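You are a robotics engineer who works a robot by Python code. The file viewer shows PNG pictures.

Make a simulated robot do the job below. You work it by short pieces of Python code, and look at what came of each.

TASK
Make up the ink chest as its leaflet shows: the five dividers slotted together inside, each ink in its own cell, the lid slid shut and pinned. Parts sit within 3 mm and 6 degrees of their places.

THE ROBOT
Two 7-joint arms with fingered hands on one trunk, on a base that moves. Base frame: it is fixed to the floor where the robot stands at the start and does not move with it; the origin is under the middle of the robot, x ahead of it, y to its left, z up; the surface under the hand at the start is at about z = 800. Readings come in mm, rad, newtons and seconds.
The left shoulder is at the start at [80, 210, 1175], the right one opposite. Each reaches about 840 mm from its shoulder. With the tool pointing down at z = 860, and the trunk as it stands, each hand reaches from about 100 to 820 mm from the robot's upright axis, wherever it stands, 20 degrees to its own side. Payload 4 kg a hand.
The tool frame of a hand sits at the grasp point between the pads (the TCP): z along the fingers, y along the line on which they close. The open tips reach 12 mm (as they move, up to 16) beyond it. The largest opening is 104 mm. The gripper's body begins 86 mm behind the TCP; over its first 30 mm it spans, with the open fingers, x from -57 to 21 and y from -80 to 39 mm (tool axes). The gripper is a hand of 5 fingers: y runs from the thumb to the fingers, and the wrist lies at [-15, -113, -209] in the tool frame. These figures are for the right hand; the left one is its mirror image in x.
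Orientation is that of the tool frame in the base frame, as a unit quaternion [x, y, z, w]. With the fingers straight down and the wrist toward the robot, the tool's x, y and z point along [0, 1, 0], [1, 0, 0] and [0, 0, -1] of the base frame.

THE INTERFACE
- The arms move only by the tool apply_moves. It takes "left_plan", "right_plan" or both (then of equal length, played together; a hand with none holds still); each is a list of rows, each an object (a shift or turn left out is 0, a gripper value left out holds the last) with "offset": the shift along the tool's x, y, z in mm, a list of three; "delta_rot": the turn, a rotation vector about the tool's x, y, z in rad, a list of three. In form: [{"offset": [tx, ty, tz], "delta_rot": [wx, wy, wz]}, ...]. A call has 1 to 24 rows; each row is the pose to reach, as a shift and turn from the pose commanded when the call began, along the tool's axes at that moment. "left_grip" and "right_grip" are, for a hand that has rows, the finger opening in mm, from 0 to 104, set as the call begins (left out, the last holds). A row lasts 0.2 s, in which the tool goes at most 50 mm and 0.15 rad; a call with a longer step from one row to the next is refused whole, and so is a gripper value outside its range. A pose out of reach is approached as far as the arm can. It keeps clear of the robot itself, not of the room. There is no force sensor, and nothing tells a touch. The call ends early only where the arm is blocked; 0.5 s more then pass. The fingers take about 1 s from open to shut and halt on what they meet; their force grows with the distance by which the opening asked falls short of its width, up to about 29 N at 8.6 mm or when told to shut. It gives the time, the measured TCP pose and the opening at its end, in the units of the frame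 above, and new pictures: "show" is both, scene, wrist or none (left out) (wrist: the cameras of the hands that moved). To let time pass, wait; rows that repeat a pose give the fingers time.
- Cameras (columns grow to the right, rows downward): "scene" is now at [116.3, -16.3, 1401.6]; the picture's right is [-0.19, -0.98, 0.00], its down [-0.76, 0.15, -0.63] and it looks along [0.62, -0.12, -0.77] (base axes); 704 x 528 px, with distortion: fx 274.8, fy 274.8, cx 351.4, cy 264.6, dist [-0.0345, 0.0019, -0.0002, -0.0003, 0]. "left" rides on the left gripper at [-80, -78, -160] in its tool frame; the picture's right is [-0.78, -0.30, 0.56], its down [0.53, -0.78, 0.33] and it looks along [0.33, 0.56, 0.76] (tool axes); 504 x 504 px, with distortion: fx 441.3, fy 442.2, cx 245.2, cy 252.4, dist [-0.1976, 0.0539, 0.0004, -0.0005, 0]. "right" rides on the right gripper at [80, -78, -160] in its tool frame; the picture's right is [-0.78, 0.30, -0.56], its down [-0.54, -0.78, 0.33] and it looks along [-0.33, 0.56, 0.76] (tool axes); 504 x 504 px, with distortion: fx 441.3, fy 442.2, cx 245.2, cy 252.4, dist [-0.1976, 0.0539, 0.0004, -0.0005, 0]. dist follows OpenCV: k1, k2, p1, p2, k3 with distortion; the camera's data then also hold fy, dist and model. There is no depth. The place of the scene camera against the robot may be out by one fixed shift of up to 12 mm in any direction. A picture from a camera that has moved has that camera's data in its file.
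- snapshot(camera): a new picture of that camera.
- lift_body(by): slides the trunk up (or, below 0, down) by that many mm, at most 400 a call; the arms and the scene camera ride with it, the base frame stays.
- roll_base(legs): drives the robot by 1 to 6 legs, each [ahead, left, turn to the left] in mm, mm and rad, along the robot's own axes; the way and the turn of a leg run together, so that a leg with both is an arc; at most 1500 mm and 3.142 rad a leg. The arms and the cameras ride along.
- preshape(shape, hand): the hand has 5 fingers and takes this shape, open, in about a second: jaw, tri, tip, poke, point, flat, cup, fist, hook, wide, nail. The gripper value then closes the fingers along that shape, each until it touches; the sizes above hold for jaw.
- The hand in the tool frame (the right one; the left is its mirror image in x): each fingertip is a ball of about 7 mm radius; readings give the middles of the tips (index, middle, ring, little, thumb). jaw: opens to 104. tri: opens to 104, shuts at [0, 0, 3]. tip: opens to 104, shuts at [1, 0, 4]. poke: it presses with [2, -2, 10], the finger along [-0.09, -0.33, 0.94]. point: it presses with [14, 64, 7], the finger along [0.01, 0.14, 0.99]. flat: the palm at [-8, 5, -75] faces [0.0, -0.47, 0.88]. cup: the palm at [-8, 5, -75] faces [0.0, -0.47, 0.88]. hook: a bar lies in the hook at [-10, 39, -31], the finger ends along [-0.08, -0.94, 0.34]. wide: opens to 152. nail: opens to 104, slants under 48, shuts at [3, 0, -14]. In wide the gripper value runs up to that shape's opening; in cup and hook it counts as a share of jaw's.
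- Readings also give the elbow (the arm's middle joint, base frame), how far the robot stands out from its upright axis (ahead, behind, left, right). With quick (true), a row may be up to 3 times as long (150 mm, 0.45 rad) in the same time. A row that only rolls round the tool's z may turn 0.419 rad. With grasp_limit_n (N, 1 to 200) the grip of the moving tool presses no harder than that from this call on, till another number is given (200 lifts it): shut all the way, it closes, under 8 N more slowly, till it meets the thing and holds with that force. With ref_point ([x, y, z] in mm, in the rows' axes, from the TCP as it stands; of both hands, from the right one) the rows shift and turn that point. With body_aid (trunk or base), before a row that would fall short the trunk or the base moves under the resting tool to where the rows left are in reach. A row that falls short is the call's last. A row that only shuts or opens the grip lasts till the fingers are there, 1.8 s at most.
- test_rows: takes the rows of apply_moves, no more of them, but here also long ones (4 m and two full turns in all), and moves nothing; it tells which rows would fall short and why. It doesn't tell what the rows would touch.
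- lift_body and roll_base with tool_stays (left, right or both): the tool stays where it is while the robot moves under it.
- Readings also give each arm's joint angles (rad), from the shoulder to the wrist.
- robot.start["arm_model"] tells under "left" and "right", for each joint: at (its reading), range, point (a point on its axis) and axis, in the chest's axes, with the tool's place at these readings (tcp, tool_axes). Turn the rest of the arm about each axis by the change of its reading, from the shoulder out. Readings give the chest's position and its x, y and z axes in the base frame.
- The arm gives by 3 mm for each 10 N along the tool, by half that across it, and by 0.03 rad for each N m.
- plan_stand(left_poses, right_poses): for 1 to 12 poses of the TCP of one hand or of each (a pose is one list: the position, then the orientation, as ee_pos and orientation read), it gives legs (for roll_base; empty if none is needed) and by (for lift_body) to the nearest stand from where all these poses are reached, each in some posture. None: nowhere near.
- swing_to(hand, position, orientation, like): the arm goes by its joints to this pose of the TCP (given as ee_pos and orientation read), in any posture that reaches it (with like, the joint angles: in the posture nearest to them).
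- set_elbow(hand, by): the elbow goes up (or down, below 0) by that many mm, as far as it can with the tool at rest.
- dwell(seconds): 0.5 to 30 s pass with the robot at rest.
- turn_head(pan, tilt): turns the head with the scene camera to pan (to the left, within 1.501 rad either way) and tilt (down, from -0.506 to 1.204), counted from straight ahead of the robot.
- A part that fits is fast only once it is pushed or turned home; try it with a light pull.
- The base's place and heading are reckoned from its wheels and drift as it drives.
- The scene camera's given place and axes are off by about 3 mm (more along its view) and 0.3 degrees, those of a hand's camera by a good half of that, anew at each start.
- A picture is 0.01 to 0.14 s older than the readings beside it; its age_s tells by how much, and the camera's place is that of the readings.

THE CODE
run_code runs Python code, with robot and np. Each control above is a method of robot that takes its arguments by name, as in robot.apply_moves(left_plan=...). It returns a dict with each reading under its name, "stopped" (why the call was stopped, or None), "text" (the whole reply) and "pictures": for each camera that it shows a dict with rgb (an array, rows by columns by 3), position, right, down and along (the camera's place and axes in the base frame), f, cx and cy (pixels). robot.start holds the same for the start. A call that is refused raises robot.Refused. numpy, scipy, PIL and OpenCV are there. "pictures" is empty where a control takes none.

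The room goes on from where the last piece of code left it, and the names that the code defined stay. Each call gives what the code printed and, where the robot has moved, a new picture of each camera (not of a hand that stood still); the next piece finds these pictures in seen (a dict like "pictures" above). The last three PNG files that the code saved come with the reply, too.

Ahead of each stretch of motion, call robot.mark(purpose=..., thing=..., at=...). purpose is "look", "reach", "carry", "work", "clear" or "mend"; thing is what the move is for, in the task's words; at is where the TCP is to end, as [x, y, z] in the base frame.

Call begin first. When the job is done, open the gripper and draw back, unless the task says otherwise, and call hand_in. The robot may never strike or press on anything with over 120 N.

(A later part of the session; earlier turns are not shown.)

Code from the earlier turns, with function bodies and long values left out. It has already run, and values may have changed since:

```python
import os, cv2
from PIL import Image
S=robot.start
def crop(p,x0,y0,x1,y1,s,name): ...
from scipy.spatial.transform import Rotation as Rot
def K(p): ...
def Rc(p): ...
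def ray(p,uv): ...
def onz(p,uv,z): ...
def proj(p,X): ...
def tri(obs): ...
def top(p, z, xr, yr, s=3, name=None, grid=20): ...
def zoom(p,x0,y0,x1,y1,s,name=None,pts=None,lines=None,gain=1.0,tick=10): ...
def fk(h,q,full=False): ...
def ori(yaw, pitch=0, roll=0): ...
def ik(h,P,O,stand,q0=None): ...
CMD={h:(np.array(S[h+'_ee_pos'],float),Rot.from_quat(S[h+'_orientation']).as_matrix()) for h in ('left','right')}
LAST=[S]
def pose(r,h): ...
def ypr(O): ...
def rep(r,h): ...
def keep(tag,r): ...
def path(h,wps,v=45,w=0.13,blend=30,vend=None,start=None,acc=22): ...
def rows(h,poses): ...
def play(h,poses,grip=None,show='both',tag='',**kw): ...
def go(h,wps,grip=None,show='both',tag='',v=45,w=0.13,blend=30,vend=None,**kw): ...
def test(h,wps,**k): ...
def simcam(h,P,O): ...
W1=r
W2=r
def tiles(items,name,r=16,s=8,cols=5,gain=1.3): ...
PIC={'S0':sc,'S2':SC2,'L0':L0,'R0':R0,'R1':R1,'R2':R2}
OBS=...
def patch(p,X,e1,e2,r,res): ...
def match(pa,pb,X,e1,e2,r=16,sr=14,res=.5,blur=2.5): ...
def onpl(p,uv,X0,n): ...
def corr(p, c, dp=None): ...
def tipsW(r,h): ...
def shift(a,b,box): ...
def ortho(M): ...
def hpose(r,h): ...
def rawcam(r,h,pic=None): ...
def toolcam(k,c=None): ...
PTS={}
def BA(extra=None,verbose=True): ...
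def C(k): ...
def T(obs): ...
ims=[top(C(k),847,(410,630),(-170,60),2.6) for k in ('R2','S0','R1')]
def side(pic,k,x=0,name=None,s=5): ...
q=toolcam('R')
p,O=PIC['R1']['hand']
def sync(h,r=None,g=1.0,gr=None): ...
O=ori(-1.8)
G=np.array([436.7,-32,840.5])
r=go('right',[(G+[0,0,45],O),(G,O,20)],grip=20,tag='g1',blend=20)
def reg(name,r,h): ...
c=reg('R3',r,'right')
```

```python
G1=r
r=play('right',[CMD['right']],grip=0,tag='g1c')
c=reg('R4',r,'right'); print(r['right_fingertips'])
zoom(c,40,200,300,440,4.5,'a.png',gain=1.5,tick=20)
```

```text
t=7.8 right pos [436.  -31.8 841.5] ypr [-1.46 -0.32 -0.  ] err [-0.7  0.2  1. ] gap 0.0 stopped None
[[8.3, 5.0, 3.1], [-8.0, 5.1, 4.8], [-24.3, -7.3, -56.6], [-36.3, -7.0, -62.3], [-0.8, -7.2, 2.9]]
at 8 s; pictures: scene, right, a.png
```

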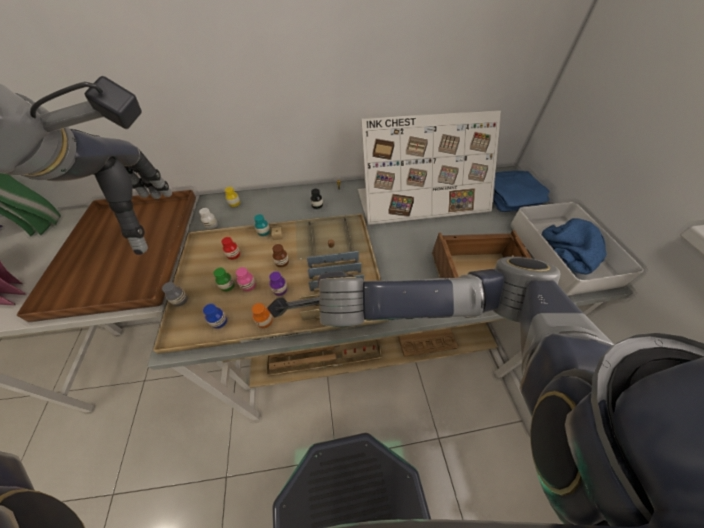

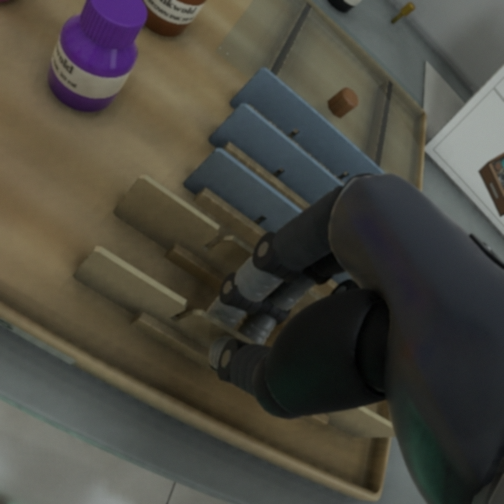

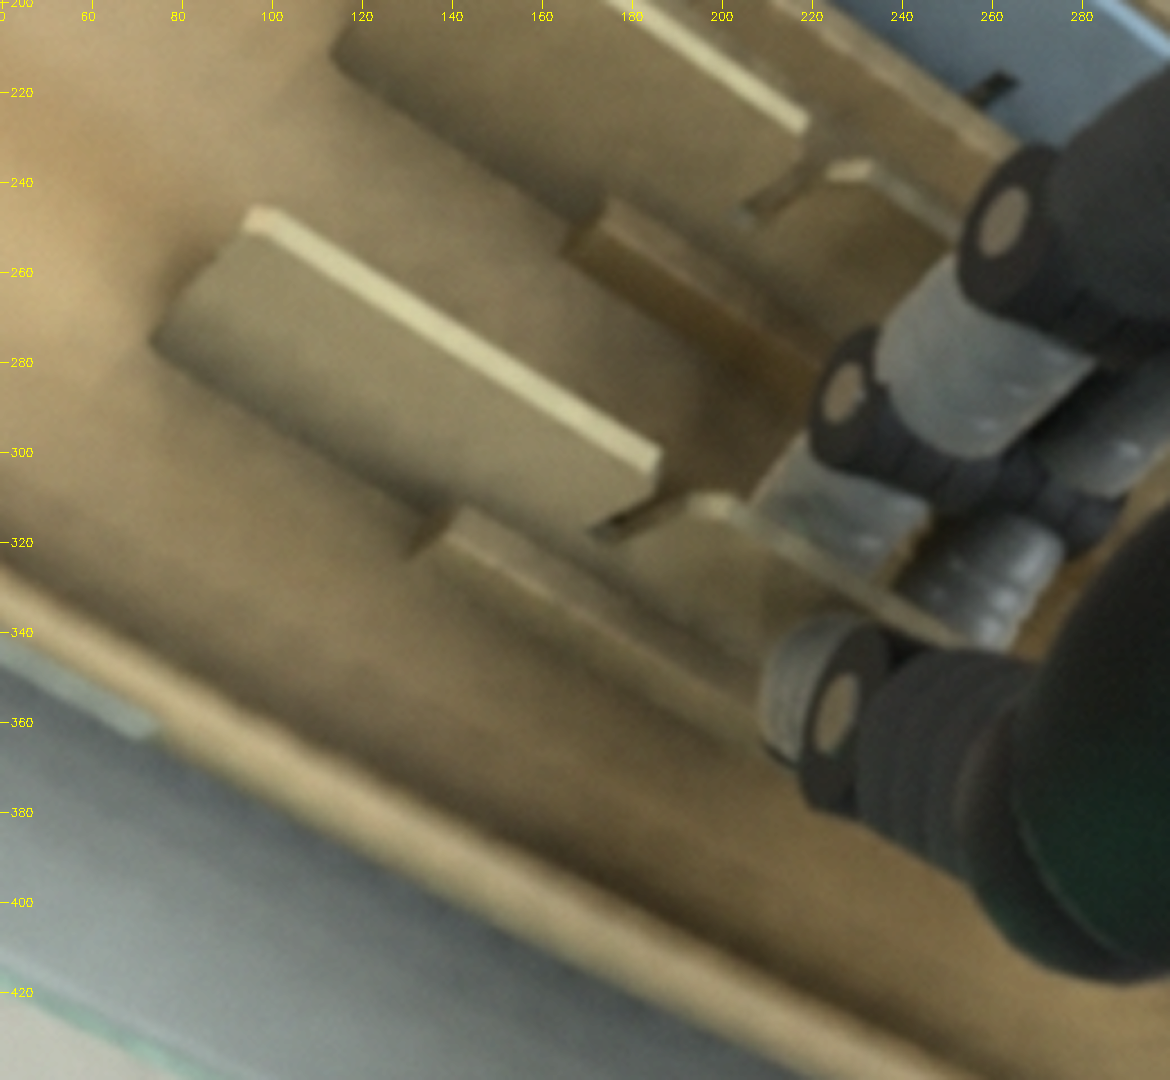

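```python
a=zoom(PIC['R3'],60,130,300,340,2.6,gain=1.5,tick=20); b=zoom(PIC['R4'],60,130,300,340,2.6,gain=1.5,tick=20)
d=np.dstack([a.mean(2),b.mean(2),b.mean(2)]).astype(np.uint8)
Image.fromarray(np.vstack([np.hstack([a,b]),np.hstack([d,d*0])])).save('a.png')
```

```text
at 8 s; pictures: a.png
```

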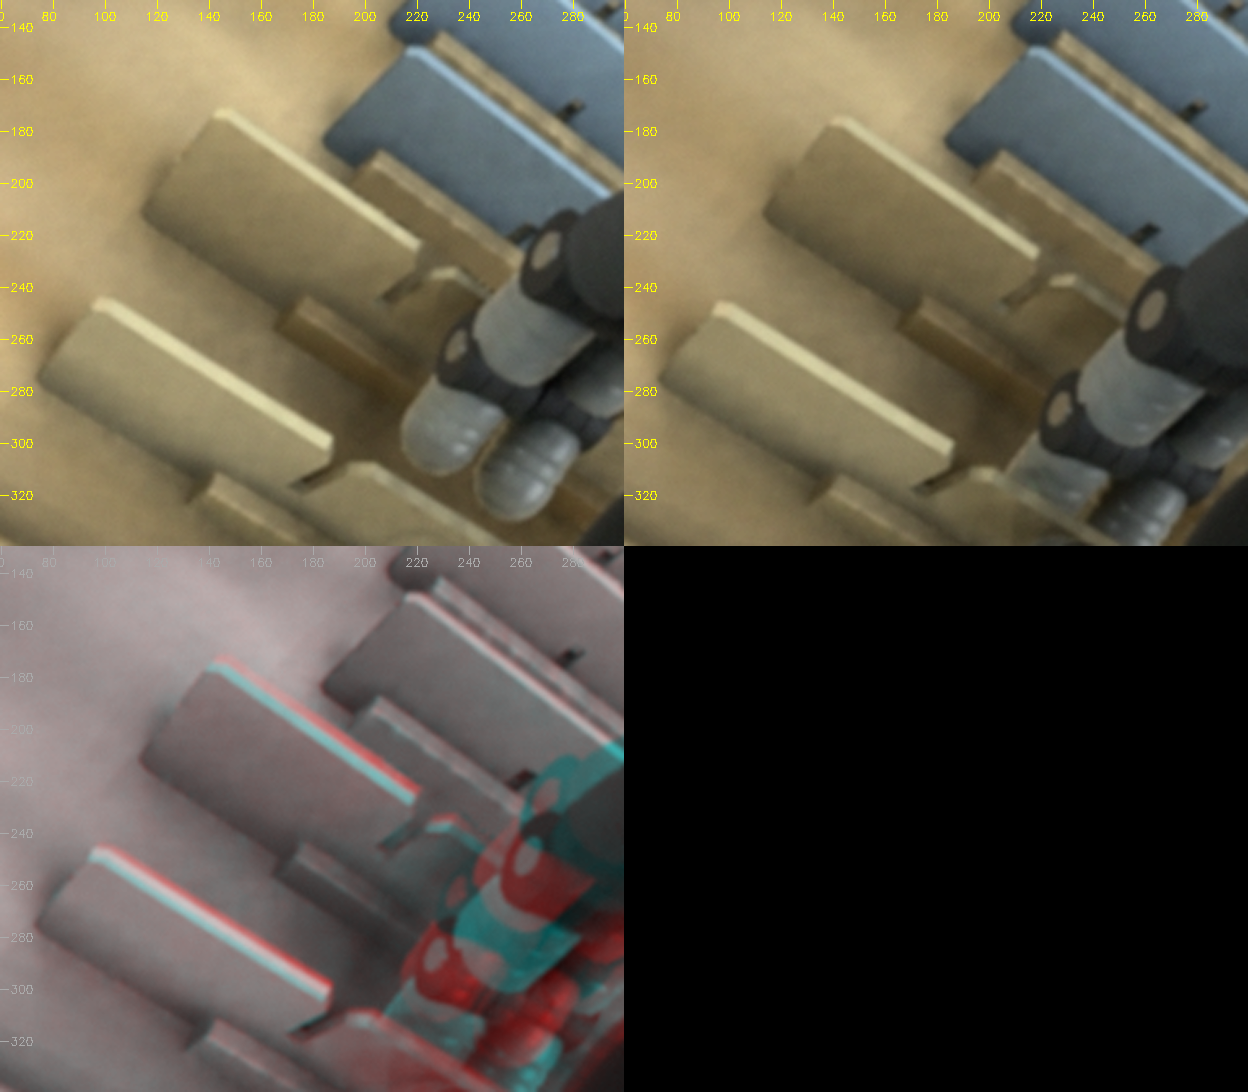

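```python
q=toolcam('R')
for nm,uv,x in [('thumb IP',(226,358),9),('index DIP',(227.5,286.5),16),('index PIP',(262.5,249),17)]:
    print(nm,onpl(q,uv,np.array([x,0,0.]),np.array([1,0,0.])))
ims=[top(C(k),885,(380,620),(-580,-310),2.3) for k in ('R0','R1','S0','S1')]
Image.fromarray(np.vstack([np.hstack(ims[:2]),np.hstack(ims[2:])])).save('a.png')
zoom(C('S0'),425,222,555,310,9,'b.png',gain=1.7)
```

```text
thumb IP [  9.   -18.75 -15.87]
index DIP [16.   12.62 -8.71]
index PIP [ 17.    22.83 -30.58]
at 8 s; pictures: a.png, b.png
```

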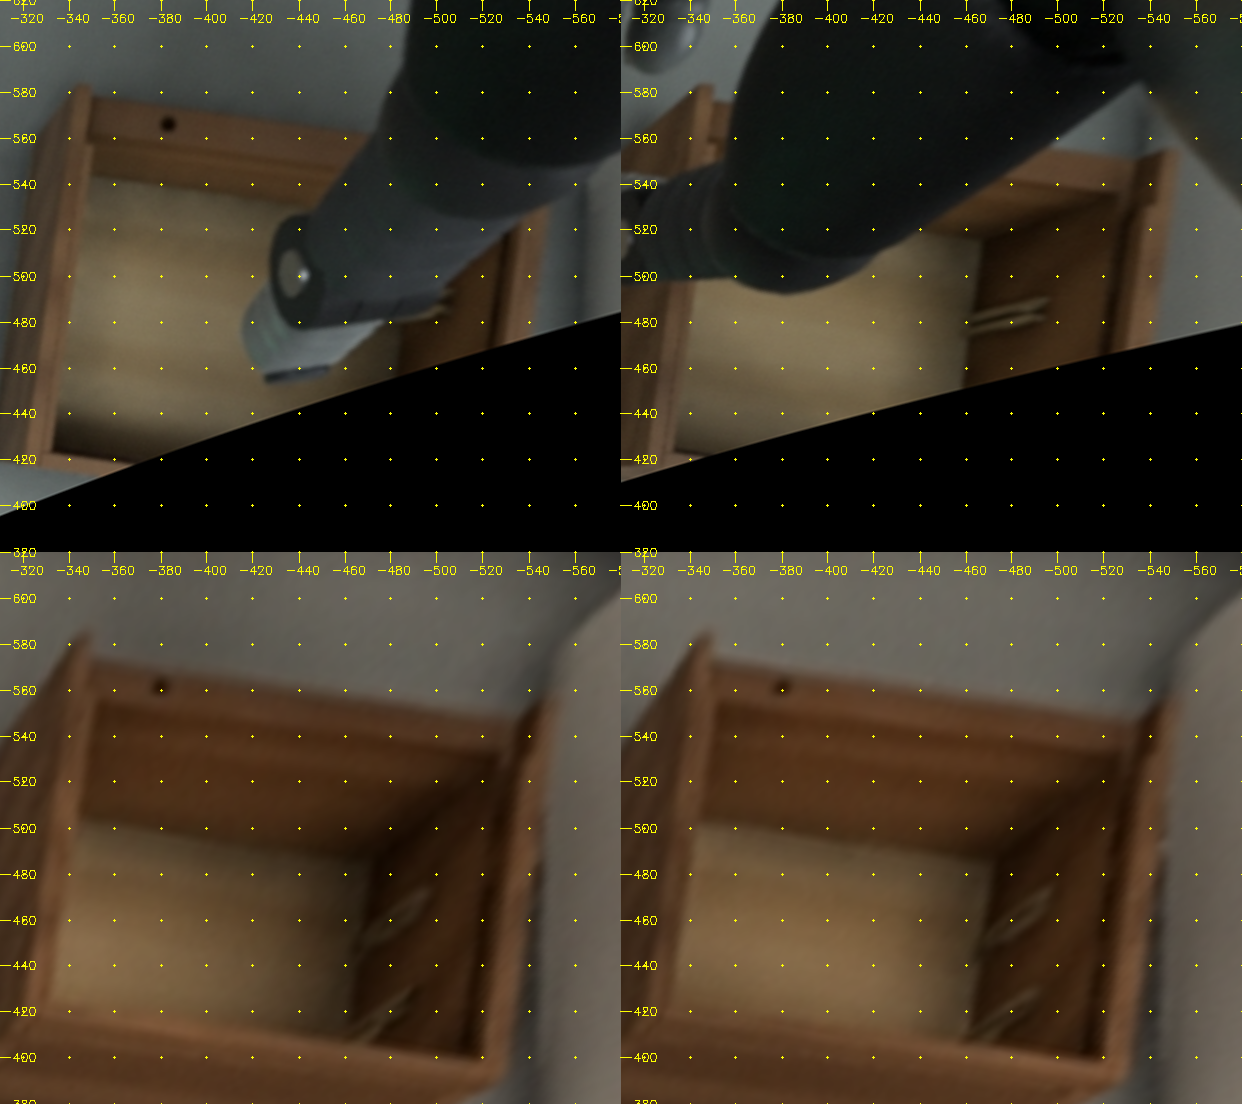

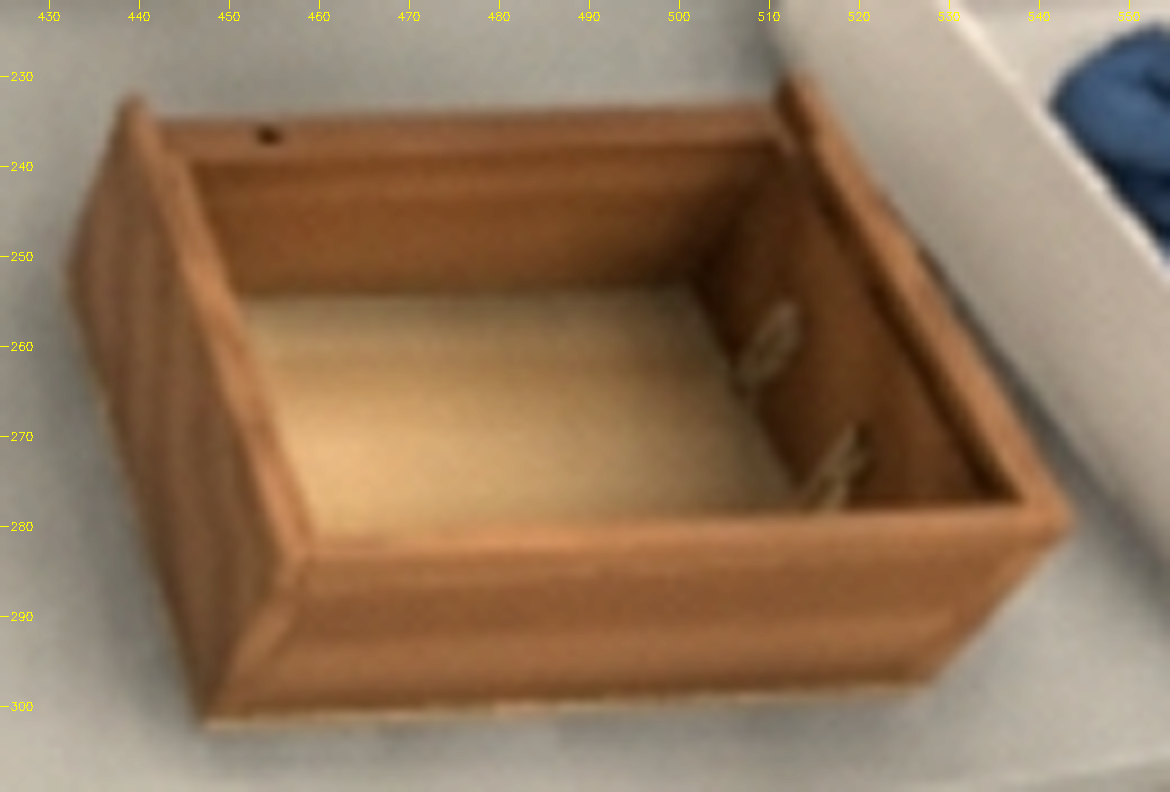

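```python
CH=dict(c=np.array([482.3,-435.6]),yaw=-7.4)
def ch(u,v,z):
    a=np.radians(CH['yaw']); return np.array([CH['c'][0]+u*np.cos(a)-v*np.sin(a),CH['c'][1]+u*np.sin(a)+v*np.cos(a),z])
def toch(P):
    a=np.radians(CH['yaw']); d=np.array(P)[...,:2]-CH['c']; return np.stack([d[...,0]*np.cos(a)+d[...,1]*np.sin(a),-d[...,0]*np.sin(a)+d[...,1]*np.cos(a),np.array(P)[...,2]],-1)
p0,O0=CMD['right']; O=ori(CH['yaw'])
robot.mark(purpose='carry',thing='long divider',at=ch(23.5,23.7,842).tolist())
wp=[(p0+[0,0,35],O0,20),(p0+[5,-30,100],O0),(ch(23.5,60,938),O),(ch(23.5,23.7,928),O)]
r=go('right',wp,tag='h1',blend=[15,35,15])
c=reg('R5',r,'right'); PIC['S5']=r['pictures']['scene']; print(r['right_fingertips'])
zoom(c,0,140,400,504,3,'a.png',gain=1.5,tick=20)
```

```text
t=11.4 right pos [ 508.6 -414.9  928.1] ypr [-7.22 -0.08 -0.09] err [-0.06  0.22  0.1 ] gap 0.0 stopped None
[[9.2, 5.4, 3.8], [-8.0, 3.5, 4.1], [-24.5, -3.9, -64.9], [-36.8, -6.6, -71.2], [-0.4, -6.5, 1.6]]
at 11 s; pictures: scene, right, a.png
```

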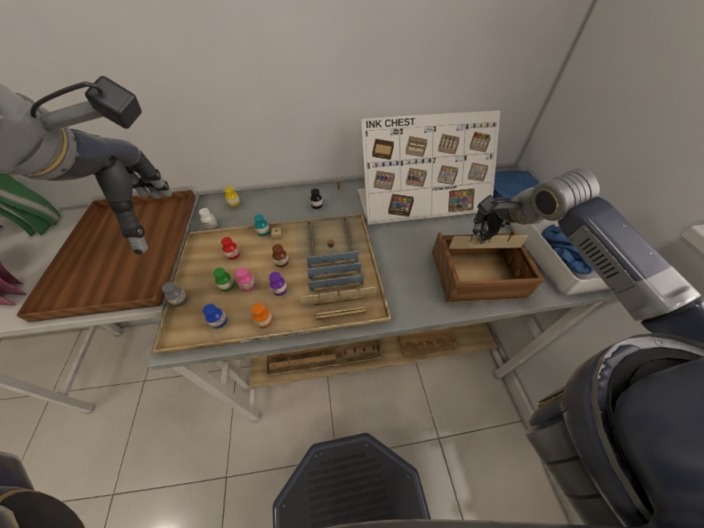

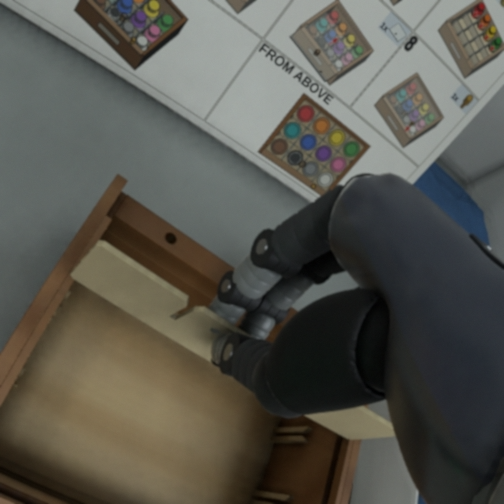

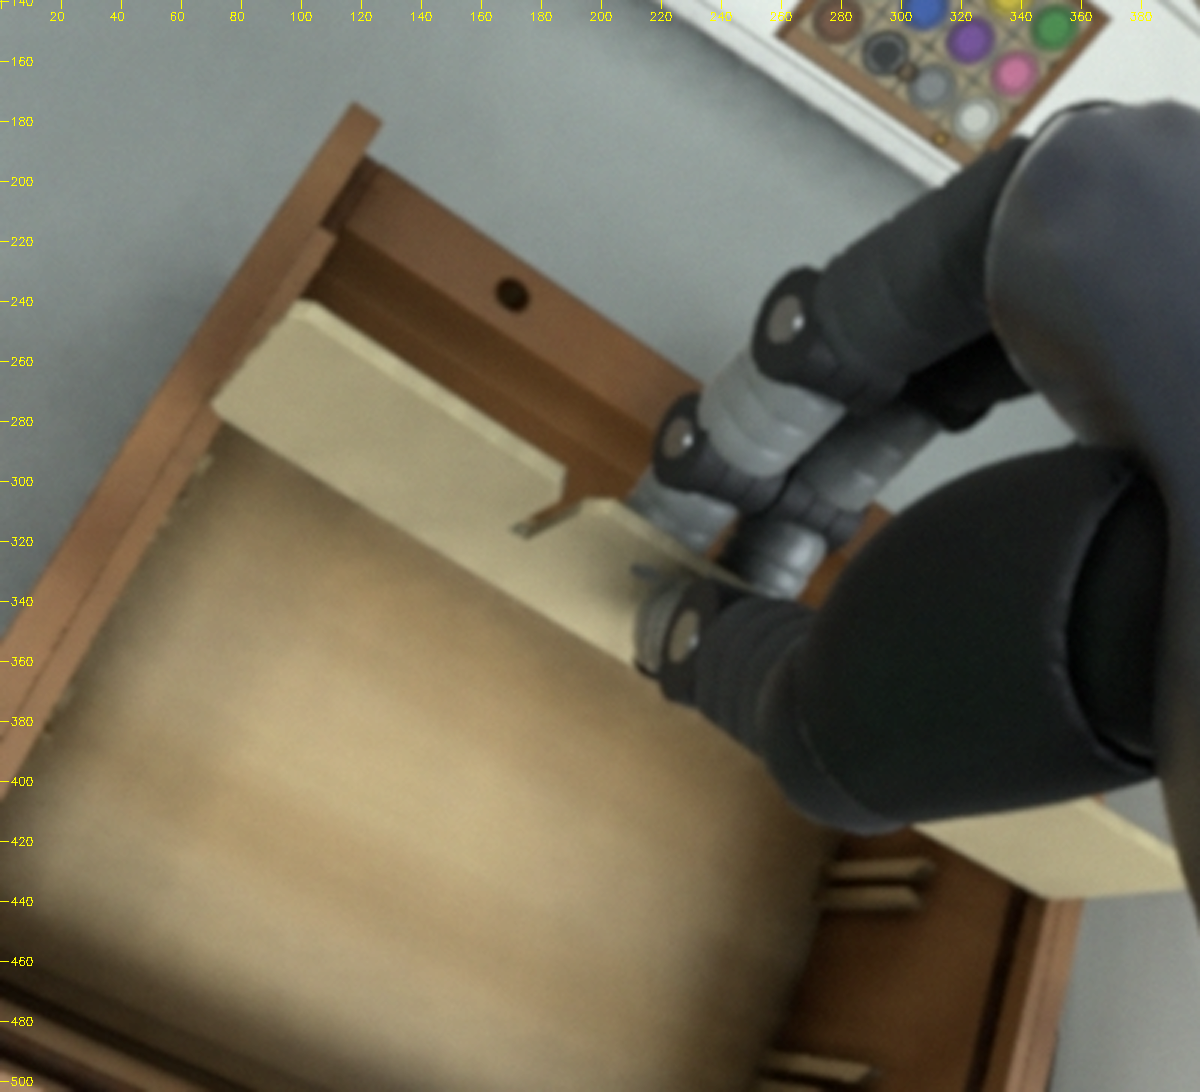

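```python
zoom(c,250,0,504,200,5,'a.png',gain=1.3,tick=20)
zoom(c,230,380,420,504,7,'b.png',gain=2.0,tick=10)
zoom(c,0,165,210,410,5.5,'c.png',gain=1.7,tick=10)
```

```text
at 11 s; pictures: a.png, b.png, c.png
```

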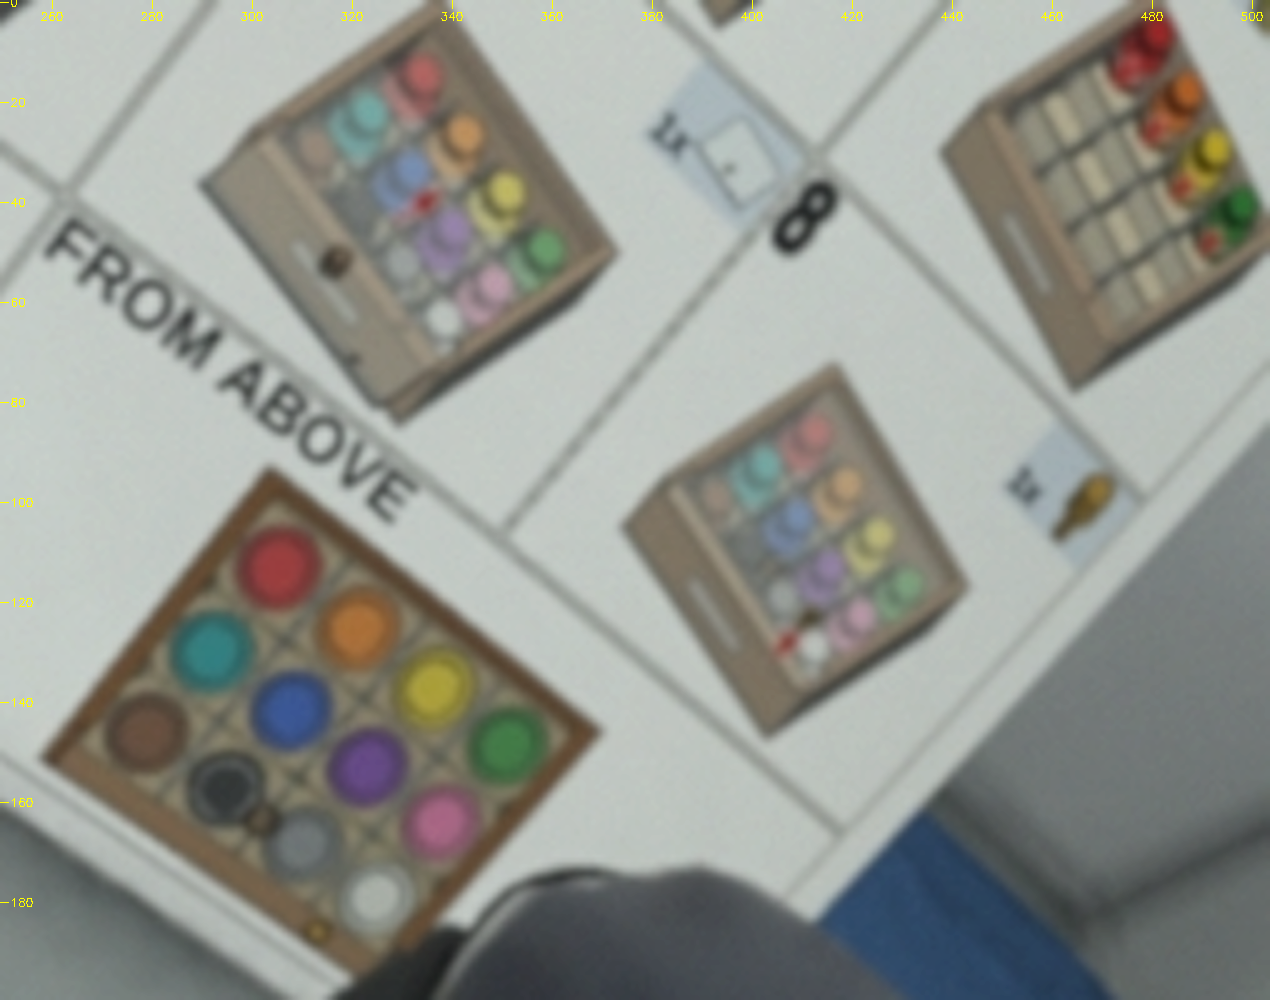

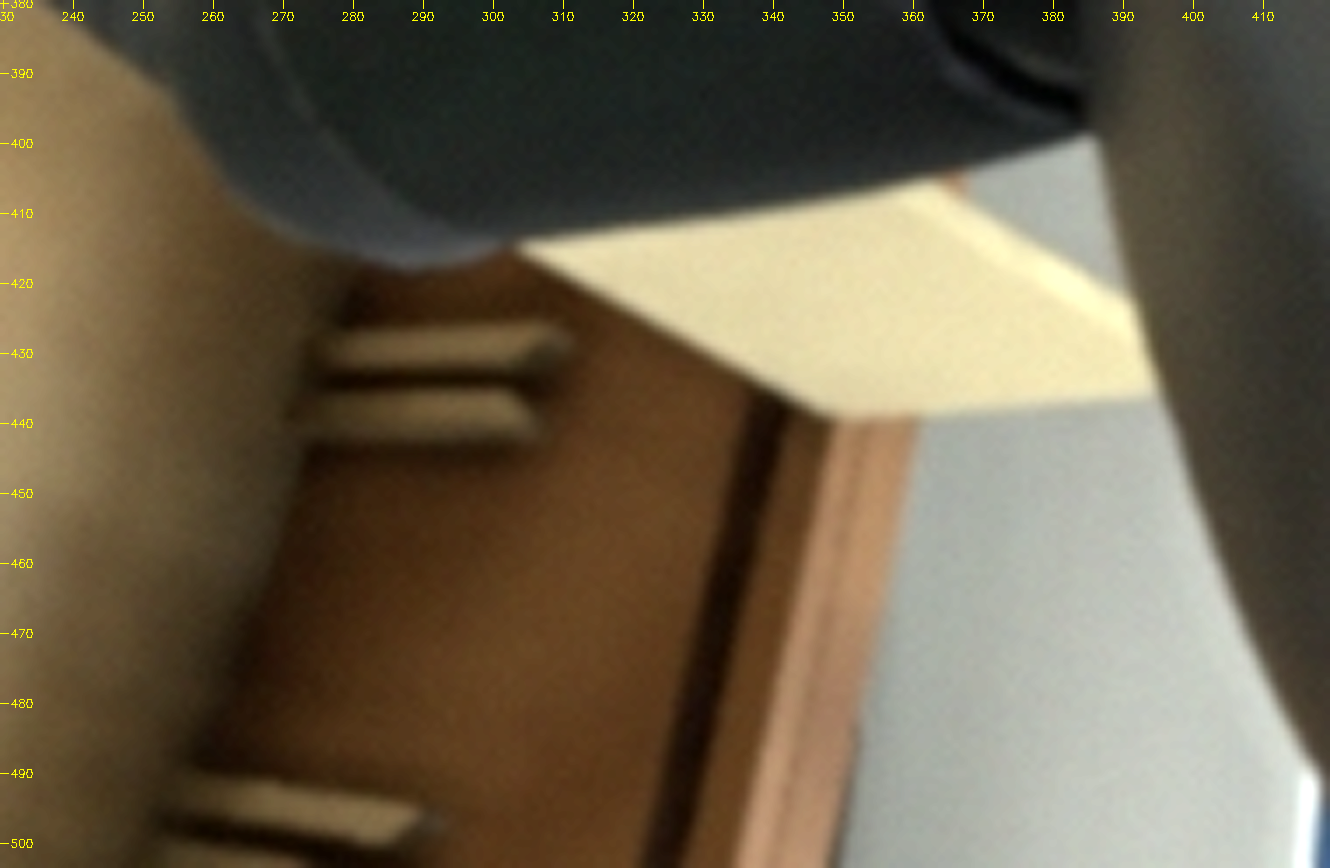

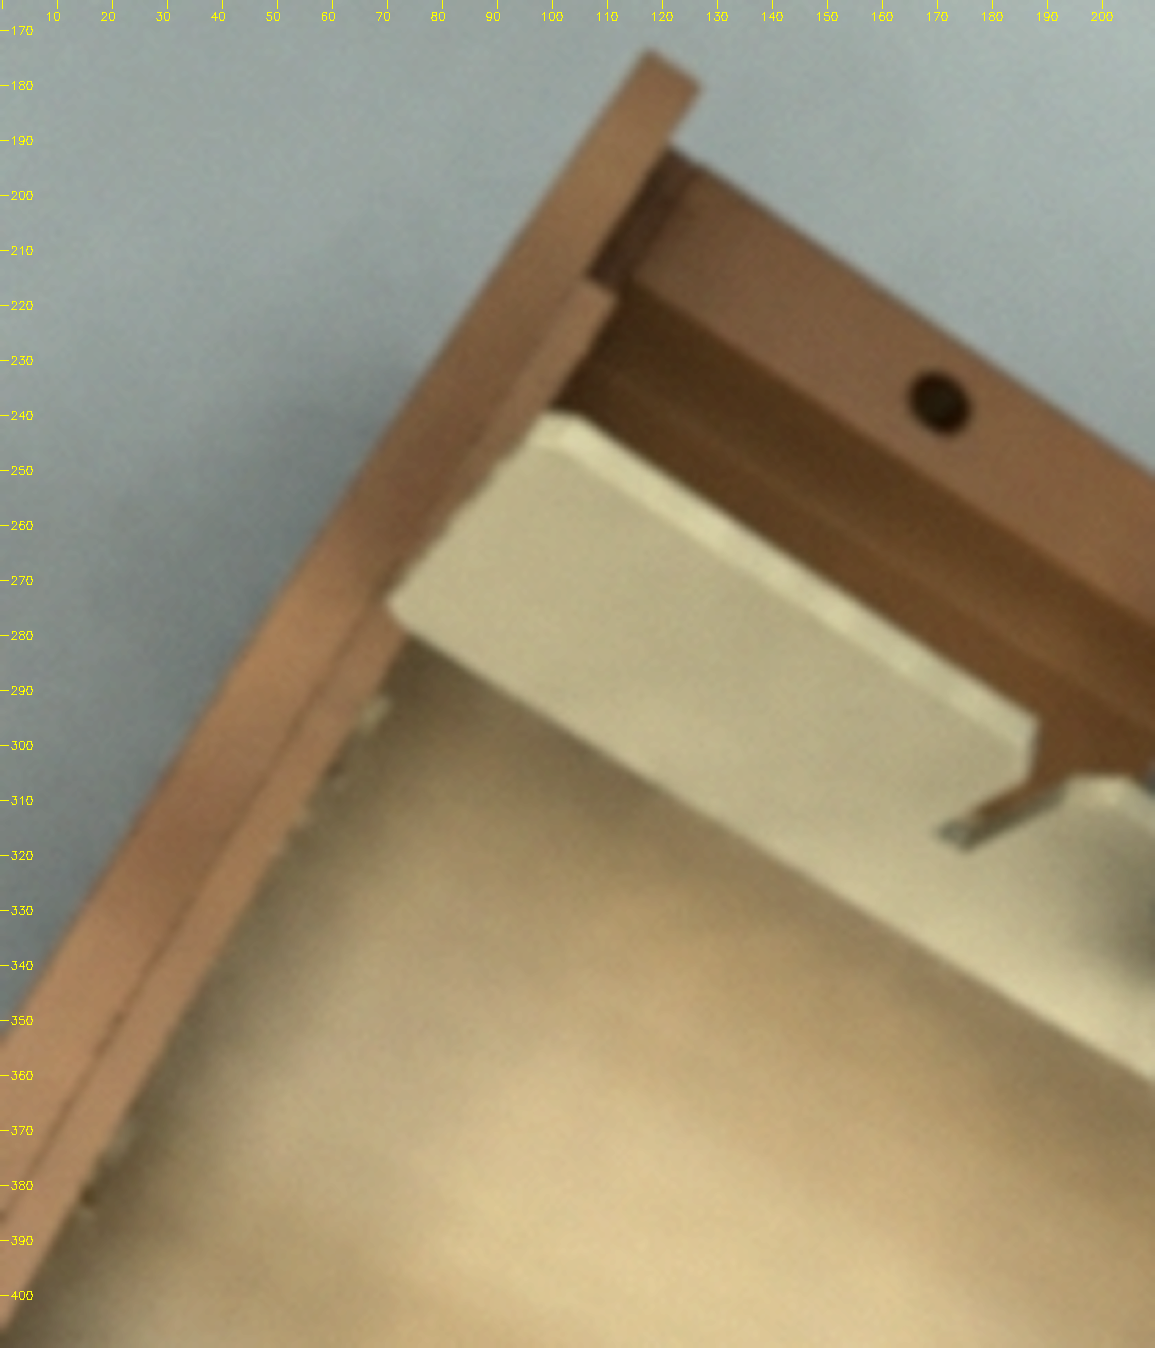

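```python
HM={}
HM['R']=np.array([(504,235),(400,170),(345,170),(330,185),(280,210),(255,232),(245,255),(225,268),(212,295),(205,310),(206,360),(222,382),(252,398),(268,420),(300,421),(383,405),(400,455),(420,504),(504,504)],np.int32)
def handmask(k,grow=0):
    m=np.zeros((504,504),np.uint8)
    if k[0] in HM: cv2.fillPoly(m,[HM[k[0]]],1)
    return m
def edge_pts(p,A,B,search=3,step=4,mask=None,thr=3.0,pol=0):
    ua,ub=proj(p,[A,B]); n=int(np.clip(np.linalg.norm(ub-ua)/step,3,60))
    ts=np.linspace(0,1,n); X=A+ts[:,None]*(B-A); u=proj(p,X); u2=proj(p,X+(B-A)*1e-3)
    t=u2-u; t/=np.linalg.norm(t,axis=1)[:,None]+1e-12; nr=np.c_[-t[:,1],t[:,0]]
    im=p['rgb'].astype(np.float32); h,w=im.shape[:2]; out=[]
    s=np.arange(-search-1.5,search+1.51,.25)
    for a,nn,tt in zip(u,nr,t):
        if not(4<a[0]<w-5 and 4<a[1]<h-5): continue
        if mask is not None and mask.shape==im.shape[:2] and mask[int(a[1]),int(a[0])]: continue
        g=a+s[:,None,None]*nn+np.array([-1.5,-.5,.5,1.5])[None,:,None]*tt
        pr=cv2.remap(im,g[...,0].astype(np.float32),g[...,1].astype(np.float32),cv2.INTER_CUBIC,borderMode=cv2.BORDER_REPLICATE).mean(1)
        pr=(pr/255)**GAM*255
        d=pr[6:]-pr[:-6]; m=np.linalg.norm(d,axis=1)/1.5
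        if pol: m=m*(np.sign(d.sum(1))==pol)
        m=np.convolve(m,[.25,.5,.25],'same'); ss=s[3:-3]
        i=np.argmax(m[2:-2]*np.exp(-.5*(ss[2:-2]/(search*1.2))**2))+2
        while 1<i<len(m)-2 and m[i+1]>m[i]: i+=1
        while 1<i<len(m)-2 and m[i-1]>m[i]: i-=1
        if i<=1 or i>=len(m)-2 or m[i]<thr: continue
        lo,hi=max(0,i-3),min(len(m),i+4); wv=np.clip(m[lo:hi]-.7*m[i],0,None)
        out.append(a+nn*(wv@ss[lo:hi])/wv.sum())
    return np.array(out).reshape(-1,2)
GAM=1.0
def undist(p,uv):
    return np.c_[cv2.undistortPointsIter(np.array(uv,float).reshape(-1,1,2),K(p),np.array(p['dist'],float),None,None,(3,50,1e-10)).reshape(-1,2),np.ones(len(uv))]
def line_res(p,nrm,A,B):
    M=Rc(p); l=np.cross(M@(A-p['position']),M@(B-p['position'])); return p['f']*(nrm@l)/np.hypot(l[0],l[1])
CP=dict(cx=482.3,cy=-435.6,yaw=-7.4,z0=805.,zt=885.,zf=876.,zb=811.,W=94.7,Wo=104.7,Wl=98.5,D=70.5,Db=78.5,Df=88.,ul=66.,hu=79.,hv=58.,zl=880.)
def cw(m,u,v,z):
    a=np.radians(m['yaw']); return np.array([m['cx']+u*np.cos(a)-v*np.sin(a),m['cy']+u*np.sin(a)+v*np.cos(a),z])
def cseg(m):
    g=lambda *a:cw(m,*a); W,Wo,Wl,D,Db,Df,zt,zf,zb,z0,ul=[m[k] for k in 'W Wo Wl D Db Df zt zf zb z0 ul'.split()]
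    s={}
    for nm,sg in (('L',1),('R',-1)):
        s[nm+'out']=(g(-Db,sg*Wo,zt),g(Df,sg*Wo,zt)); s[nm+'in']=(g(-D,sg*W,zt),g(ul,sg*W,zt)); s[nm+'in2']=(g(ul,sg*Wl,zt),g(Df,sg*Wl,zt))
        s[nm+'end']=(g(Df,sg*Wl,zt),g(Df,sg*Wo,zt)); s[nm+'lip']=(g(ul,sg*W,zt),g(ul,sg*Wl,zt))
        s[nm+'bot']=(g(-Db,sg*Wo,z0),g(Df,sg*Wo,z0)); s[nm+'floor']=(g(-D,sg*W,zb),g(D,sg*W,zb))
        s[nm+'vf']=(g(Df,sg*Wo,z0),g(Df,sg*Wo,zt)); s[nm+'vb']=(g(-Db,sg*Wo,z0),g(-Db,sg*Wo,zt))
        s[nm+'slot']=(g(-D,sg*W,zf),g(D,sg*W,zf)); s[nm+'slot2']=(g(-D,sg*W,m['zl']),g(ul,sg*W,m['zl']))
    s['Fout']=(g(Df,W,zf),g(Df,-W,zf)); s['Fin']=(g(D,W,zf),g(D,-W,zf)); s['Ffloor']=(g(D,W,zb),g(D,-W,zb))
    s['Bout']=(g(-Db,Wo,zt),g(-Db,-Wo,zt)); s['Bin']=(g(-D,W,zt),g(-D,-W,zt)); s['Bbot']=(g(-Db,Wo,z0),g(-Db,-Wo,z0)); s['Bfloor']=(g(-D,W,zb),g(-D,-W,zb))
    return s
def showc(k,box,s,name=None,extra=[],gain=1.6):
    return zoom(C(k),*box,s,name,lines=[list(v) for v in cseg(CP).values()]+extra,pts=[cw(CP,CP['hu'],CP['hv'],CP['zf'])],gain=gain,tick=20)
showc('R5',(0,150,420,504),3,'a.png'); showc('R1',(140,320,420,504),4,'b.png'); showc('S0',(425,222,555,310),9,'c.png')
```

```text
at 11 s; pictures: a.png, b.png, c.png
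```

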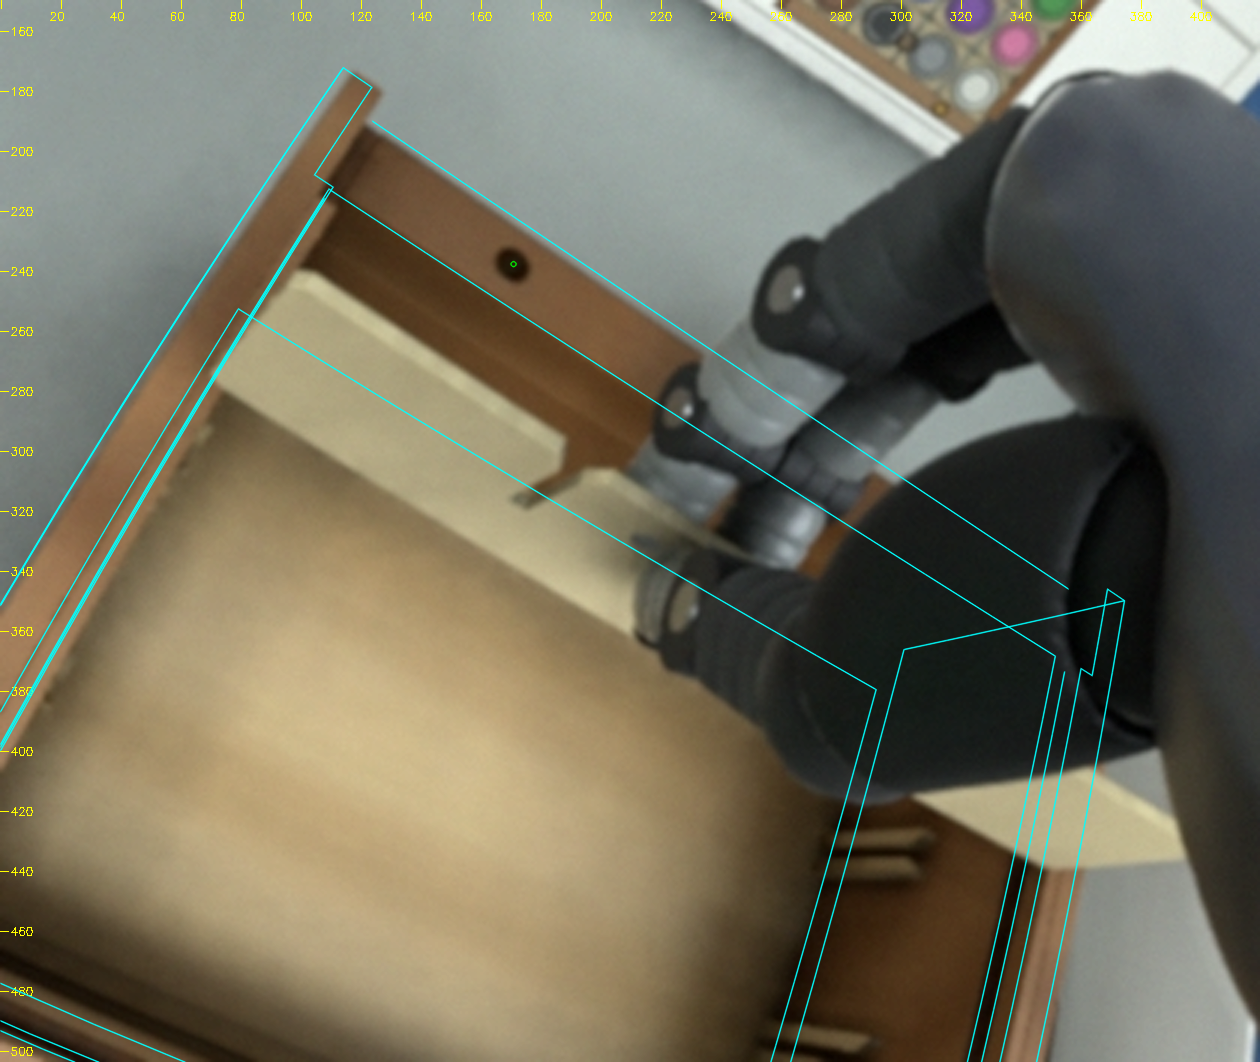

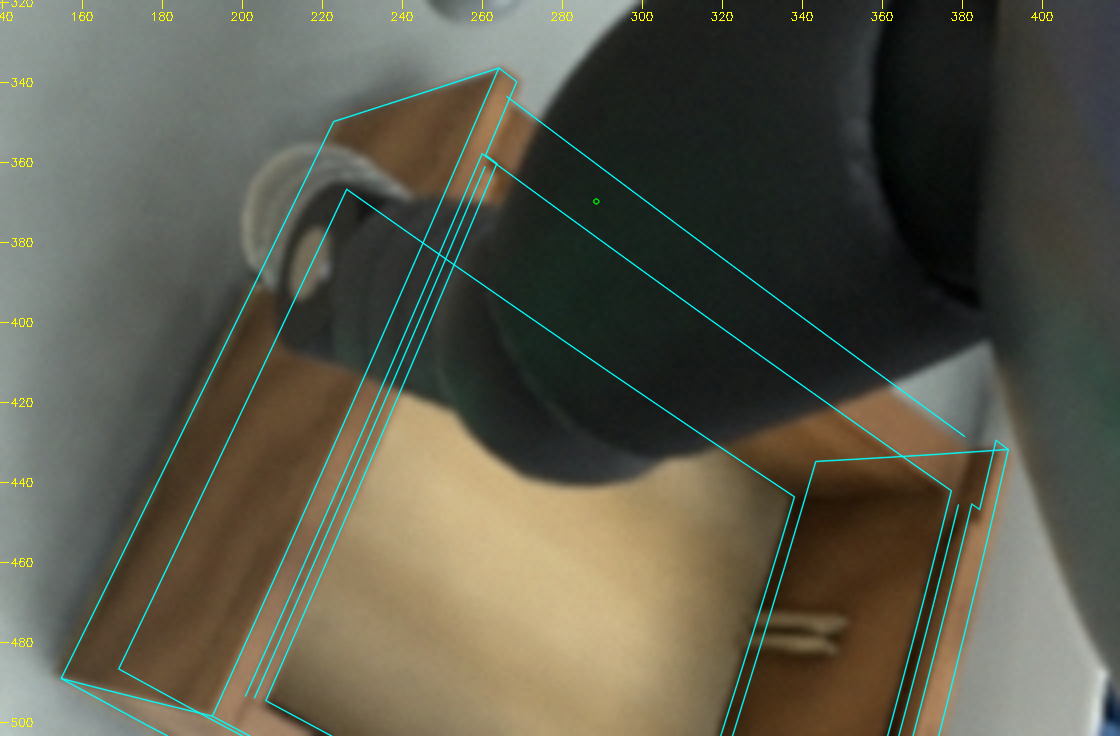

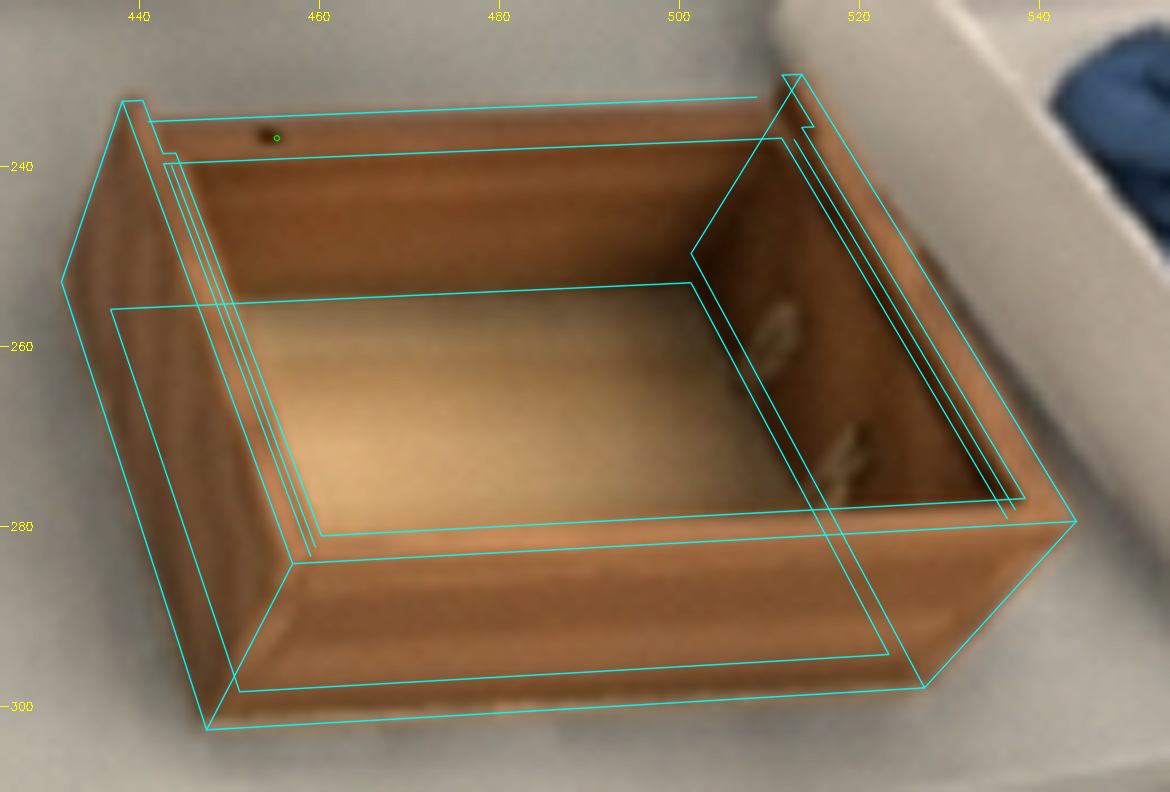

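```python
# more ties on the leaflet
Lp=np.array([PTS[n] for n in PTS if n.startswith('leaf') and n!='leafBL']); Lc=Lp.mean(0); nL=np.linalg.svd(Lp-Lc)[2][2]; e1=np.cross([0,0,1],nL); e1/=np.linalg.norm(e1); e1*=-np.sign(e1[1]); e2=np.cross(nL,e1); e2*=np.sign(e2[2]); print(nL,e1,e2,np.abs((Lp-Lc)@nL).max())
LB=PTS['leafBL']-nL*((PTS['leafBL']-Lc)@nL)
def leafties(new,refs,thr=.95,sr=7):
    n=0; cn=C(new); hm=handmask(new)
    for a_ in range(25,420,30):
        for b_ in range(24,290,27):
            X=LB+a_*e1+b_*e2; pa=patch(cn,X,e1,e2,14,.5)
            if pa is None or pa.std()<12: continue
            gx,gy=np.gradient(cv2.GaussianBlur(pa,(0,0),2.5)); ev=np.linalg.eigvalsh([[np.mean(gx*gx),np.mean(gx*gy)],[np.mean(gx*gy),np.mean(gy*gy)]])
            if ev[0]<0.25*ev[1]: continue
            o={new:tuple(proj(cn,X))}
            for k in refs:
                m=match(cn,C(k),X,e1,e2,r=14,sr=sr,blur=3)
                if m and m[1]>thr: o[k]=tuple(m[0])
            if len(o)>=2: OBS['leaf%s_%d_%d'%(new,a_,b_)]=o; n+=1
    return n
print(leafties('R5',['S2','R0','R1','R2']),leafties('R3',['S2','R0','R1']))
OBS['hole']['R5']=(170.3,237.8)
OBS['leafBL']['R3']=(425.3,150.5); OBS['knob']['R3']=(350,97.3); OBS['pintop']['R3']=(412,5.7)
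tiles([(PIC['R3'],OBS[n]['R3'],n) for n in ('leafBL','knob','pintop')]+[(PIC['R5'],OBS['hole']['R5'])]+[(PIC['R3'],proj(C('R3'),PTS[n]),n) for n in ('railLn','railLf','railRf','railRn','knob','leafBL')],'a.png')
```

```text
[ 0.86 -0.03 -0.51] [-0.04 -1.    0.  ] [ 0.5  -0.02  0.86] 1.3303573227134788
14 0
at 11 s; pictures: a.png
```

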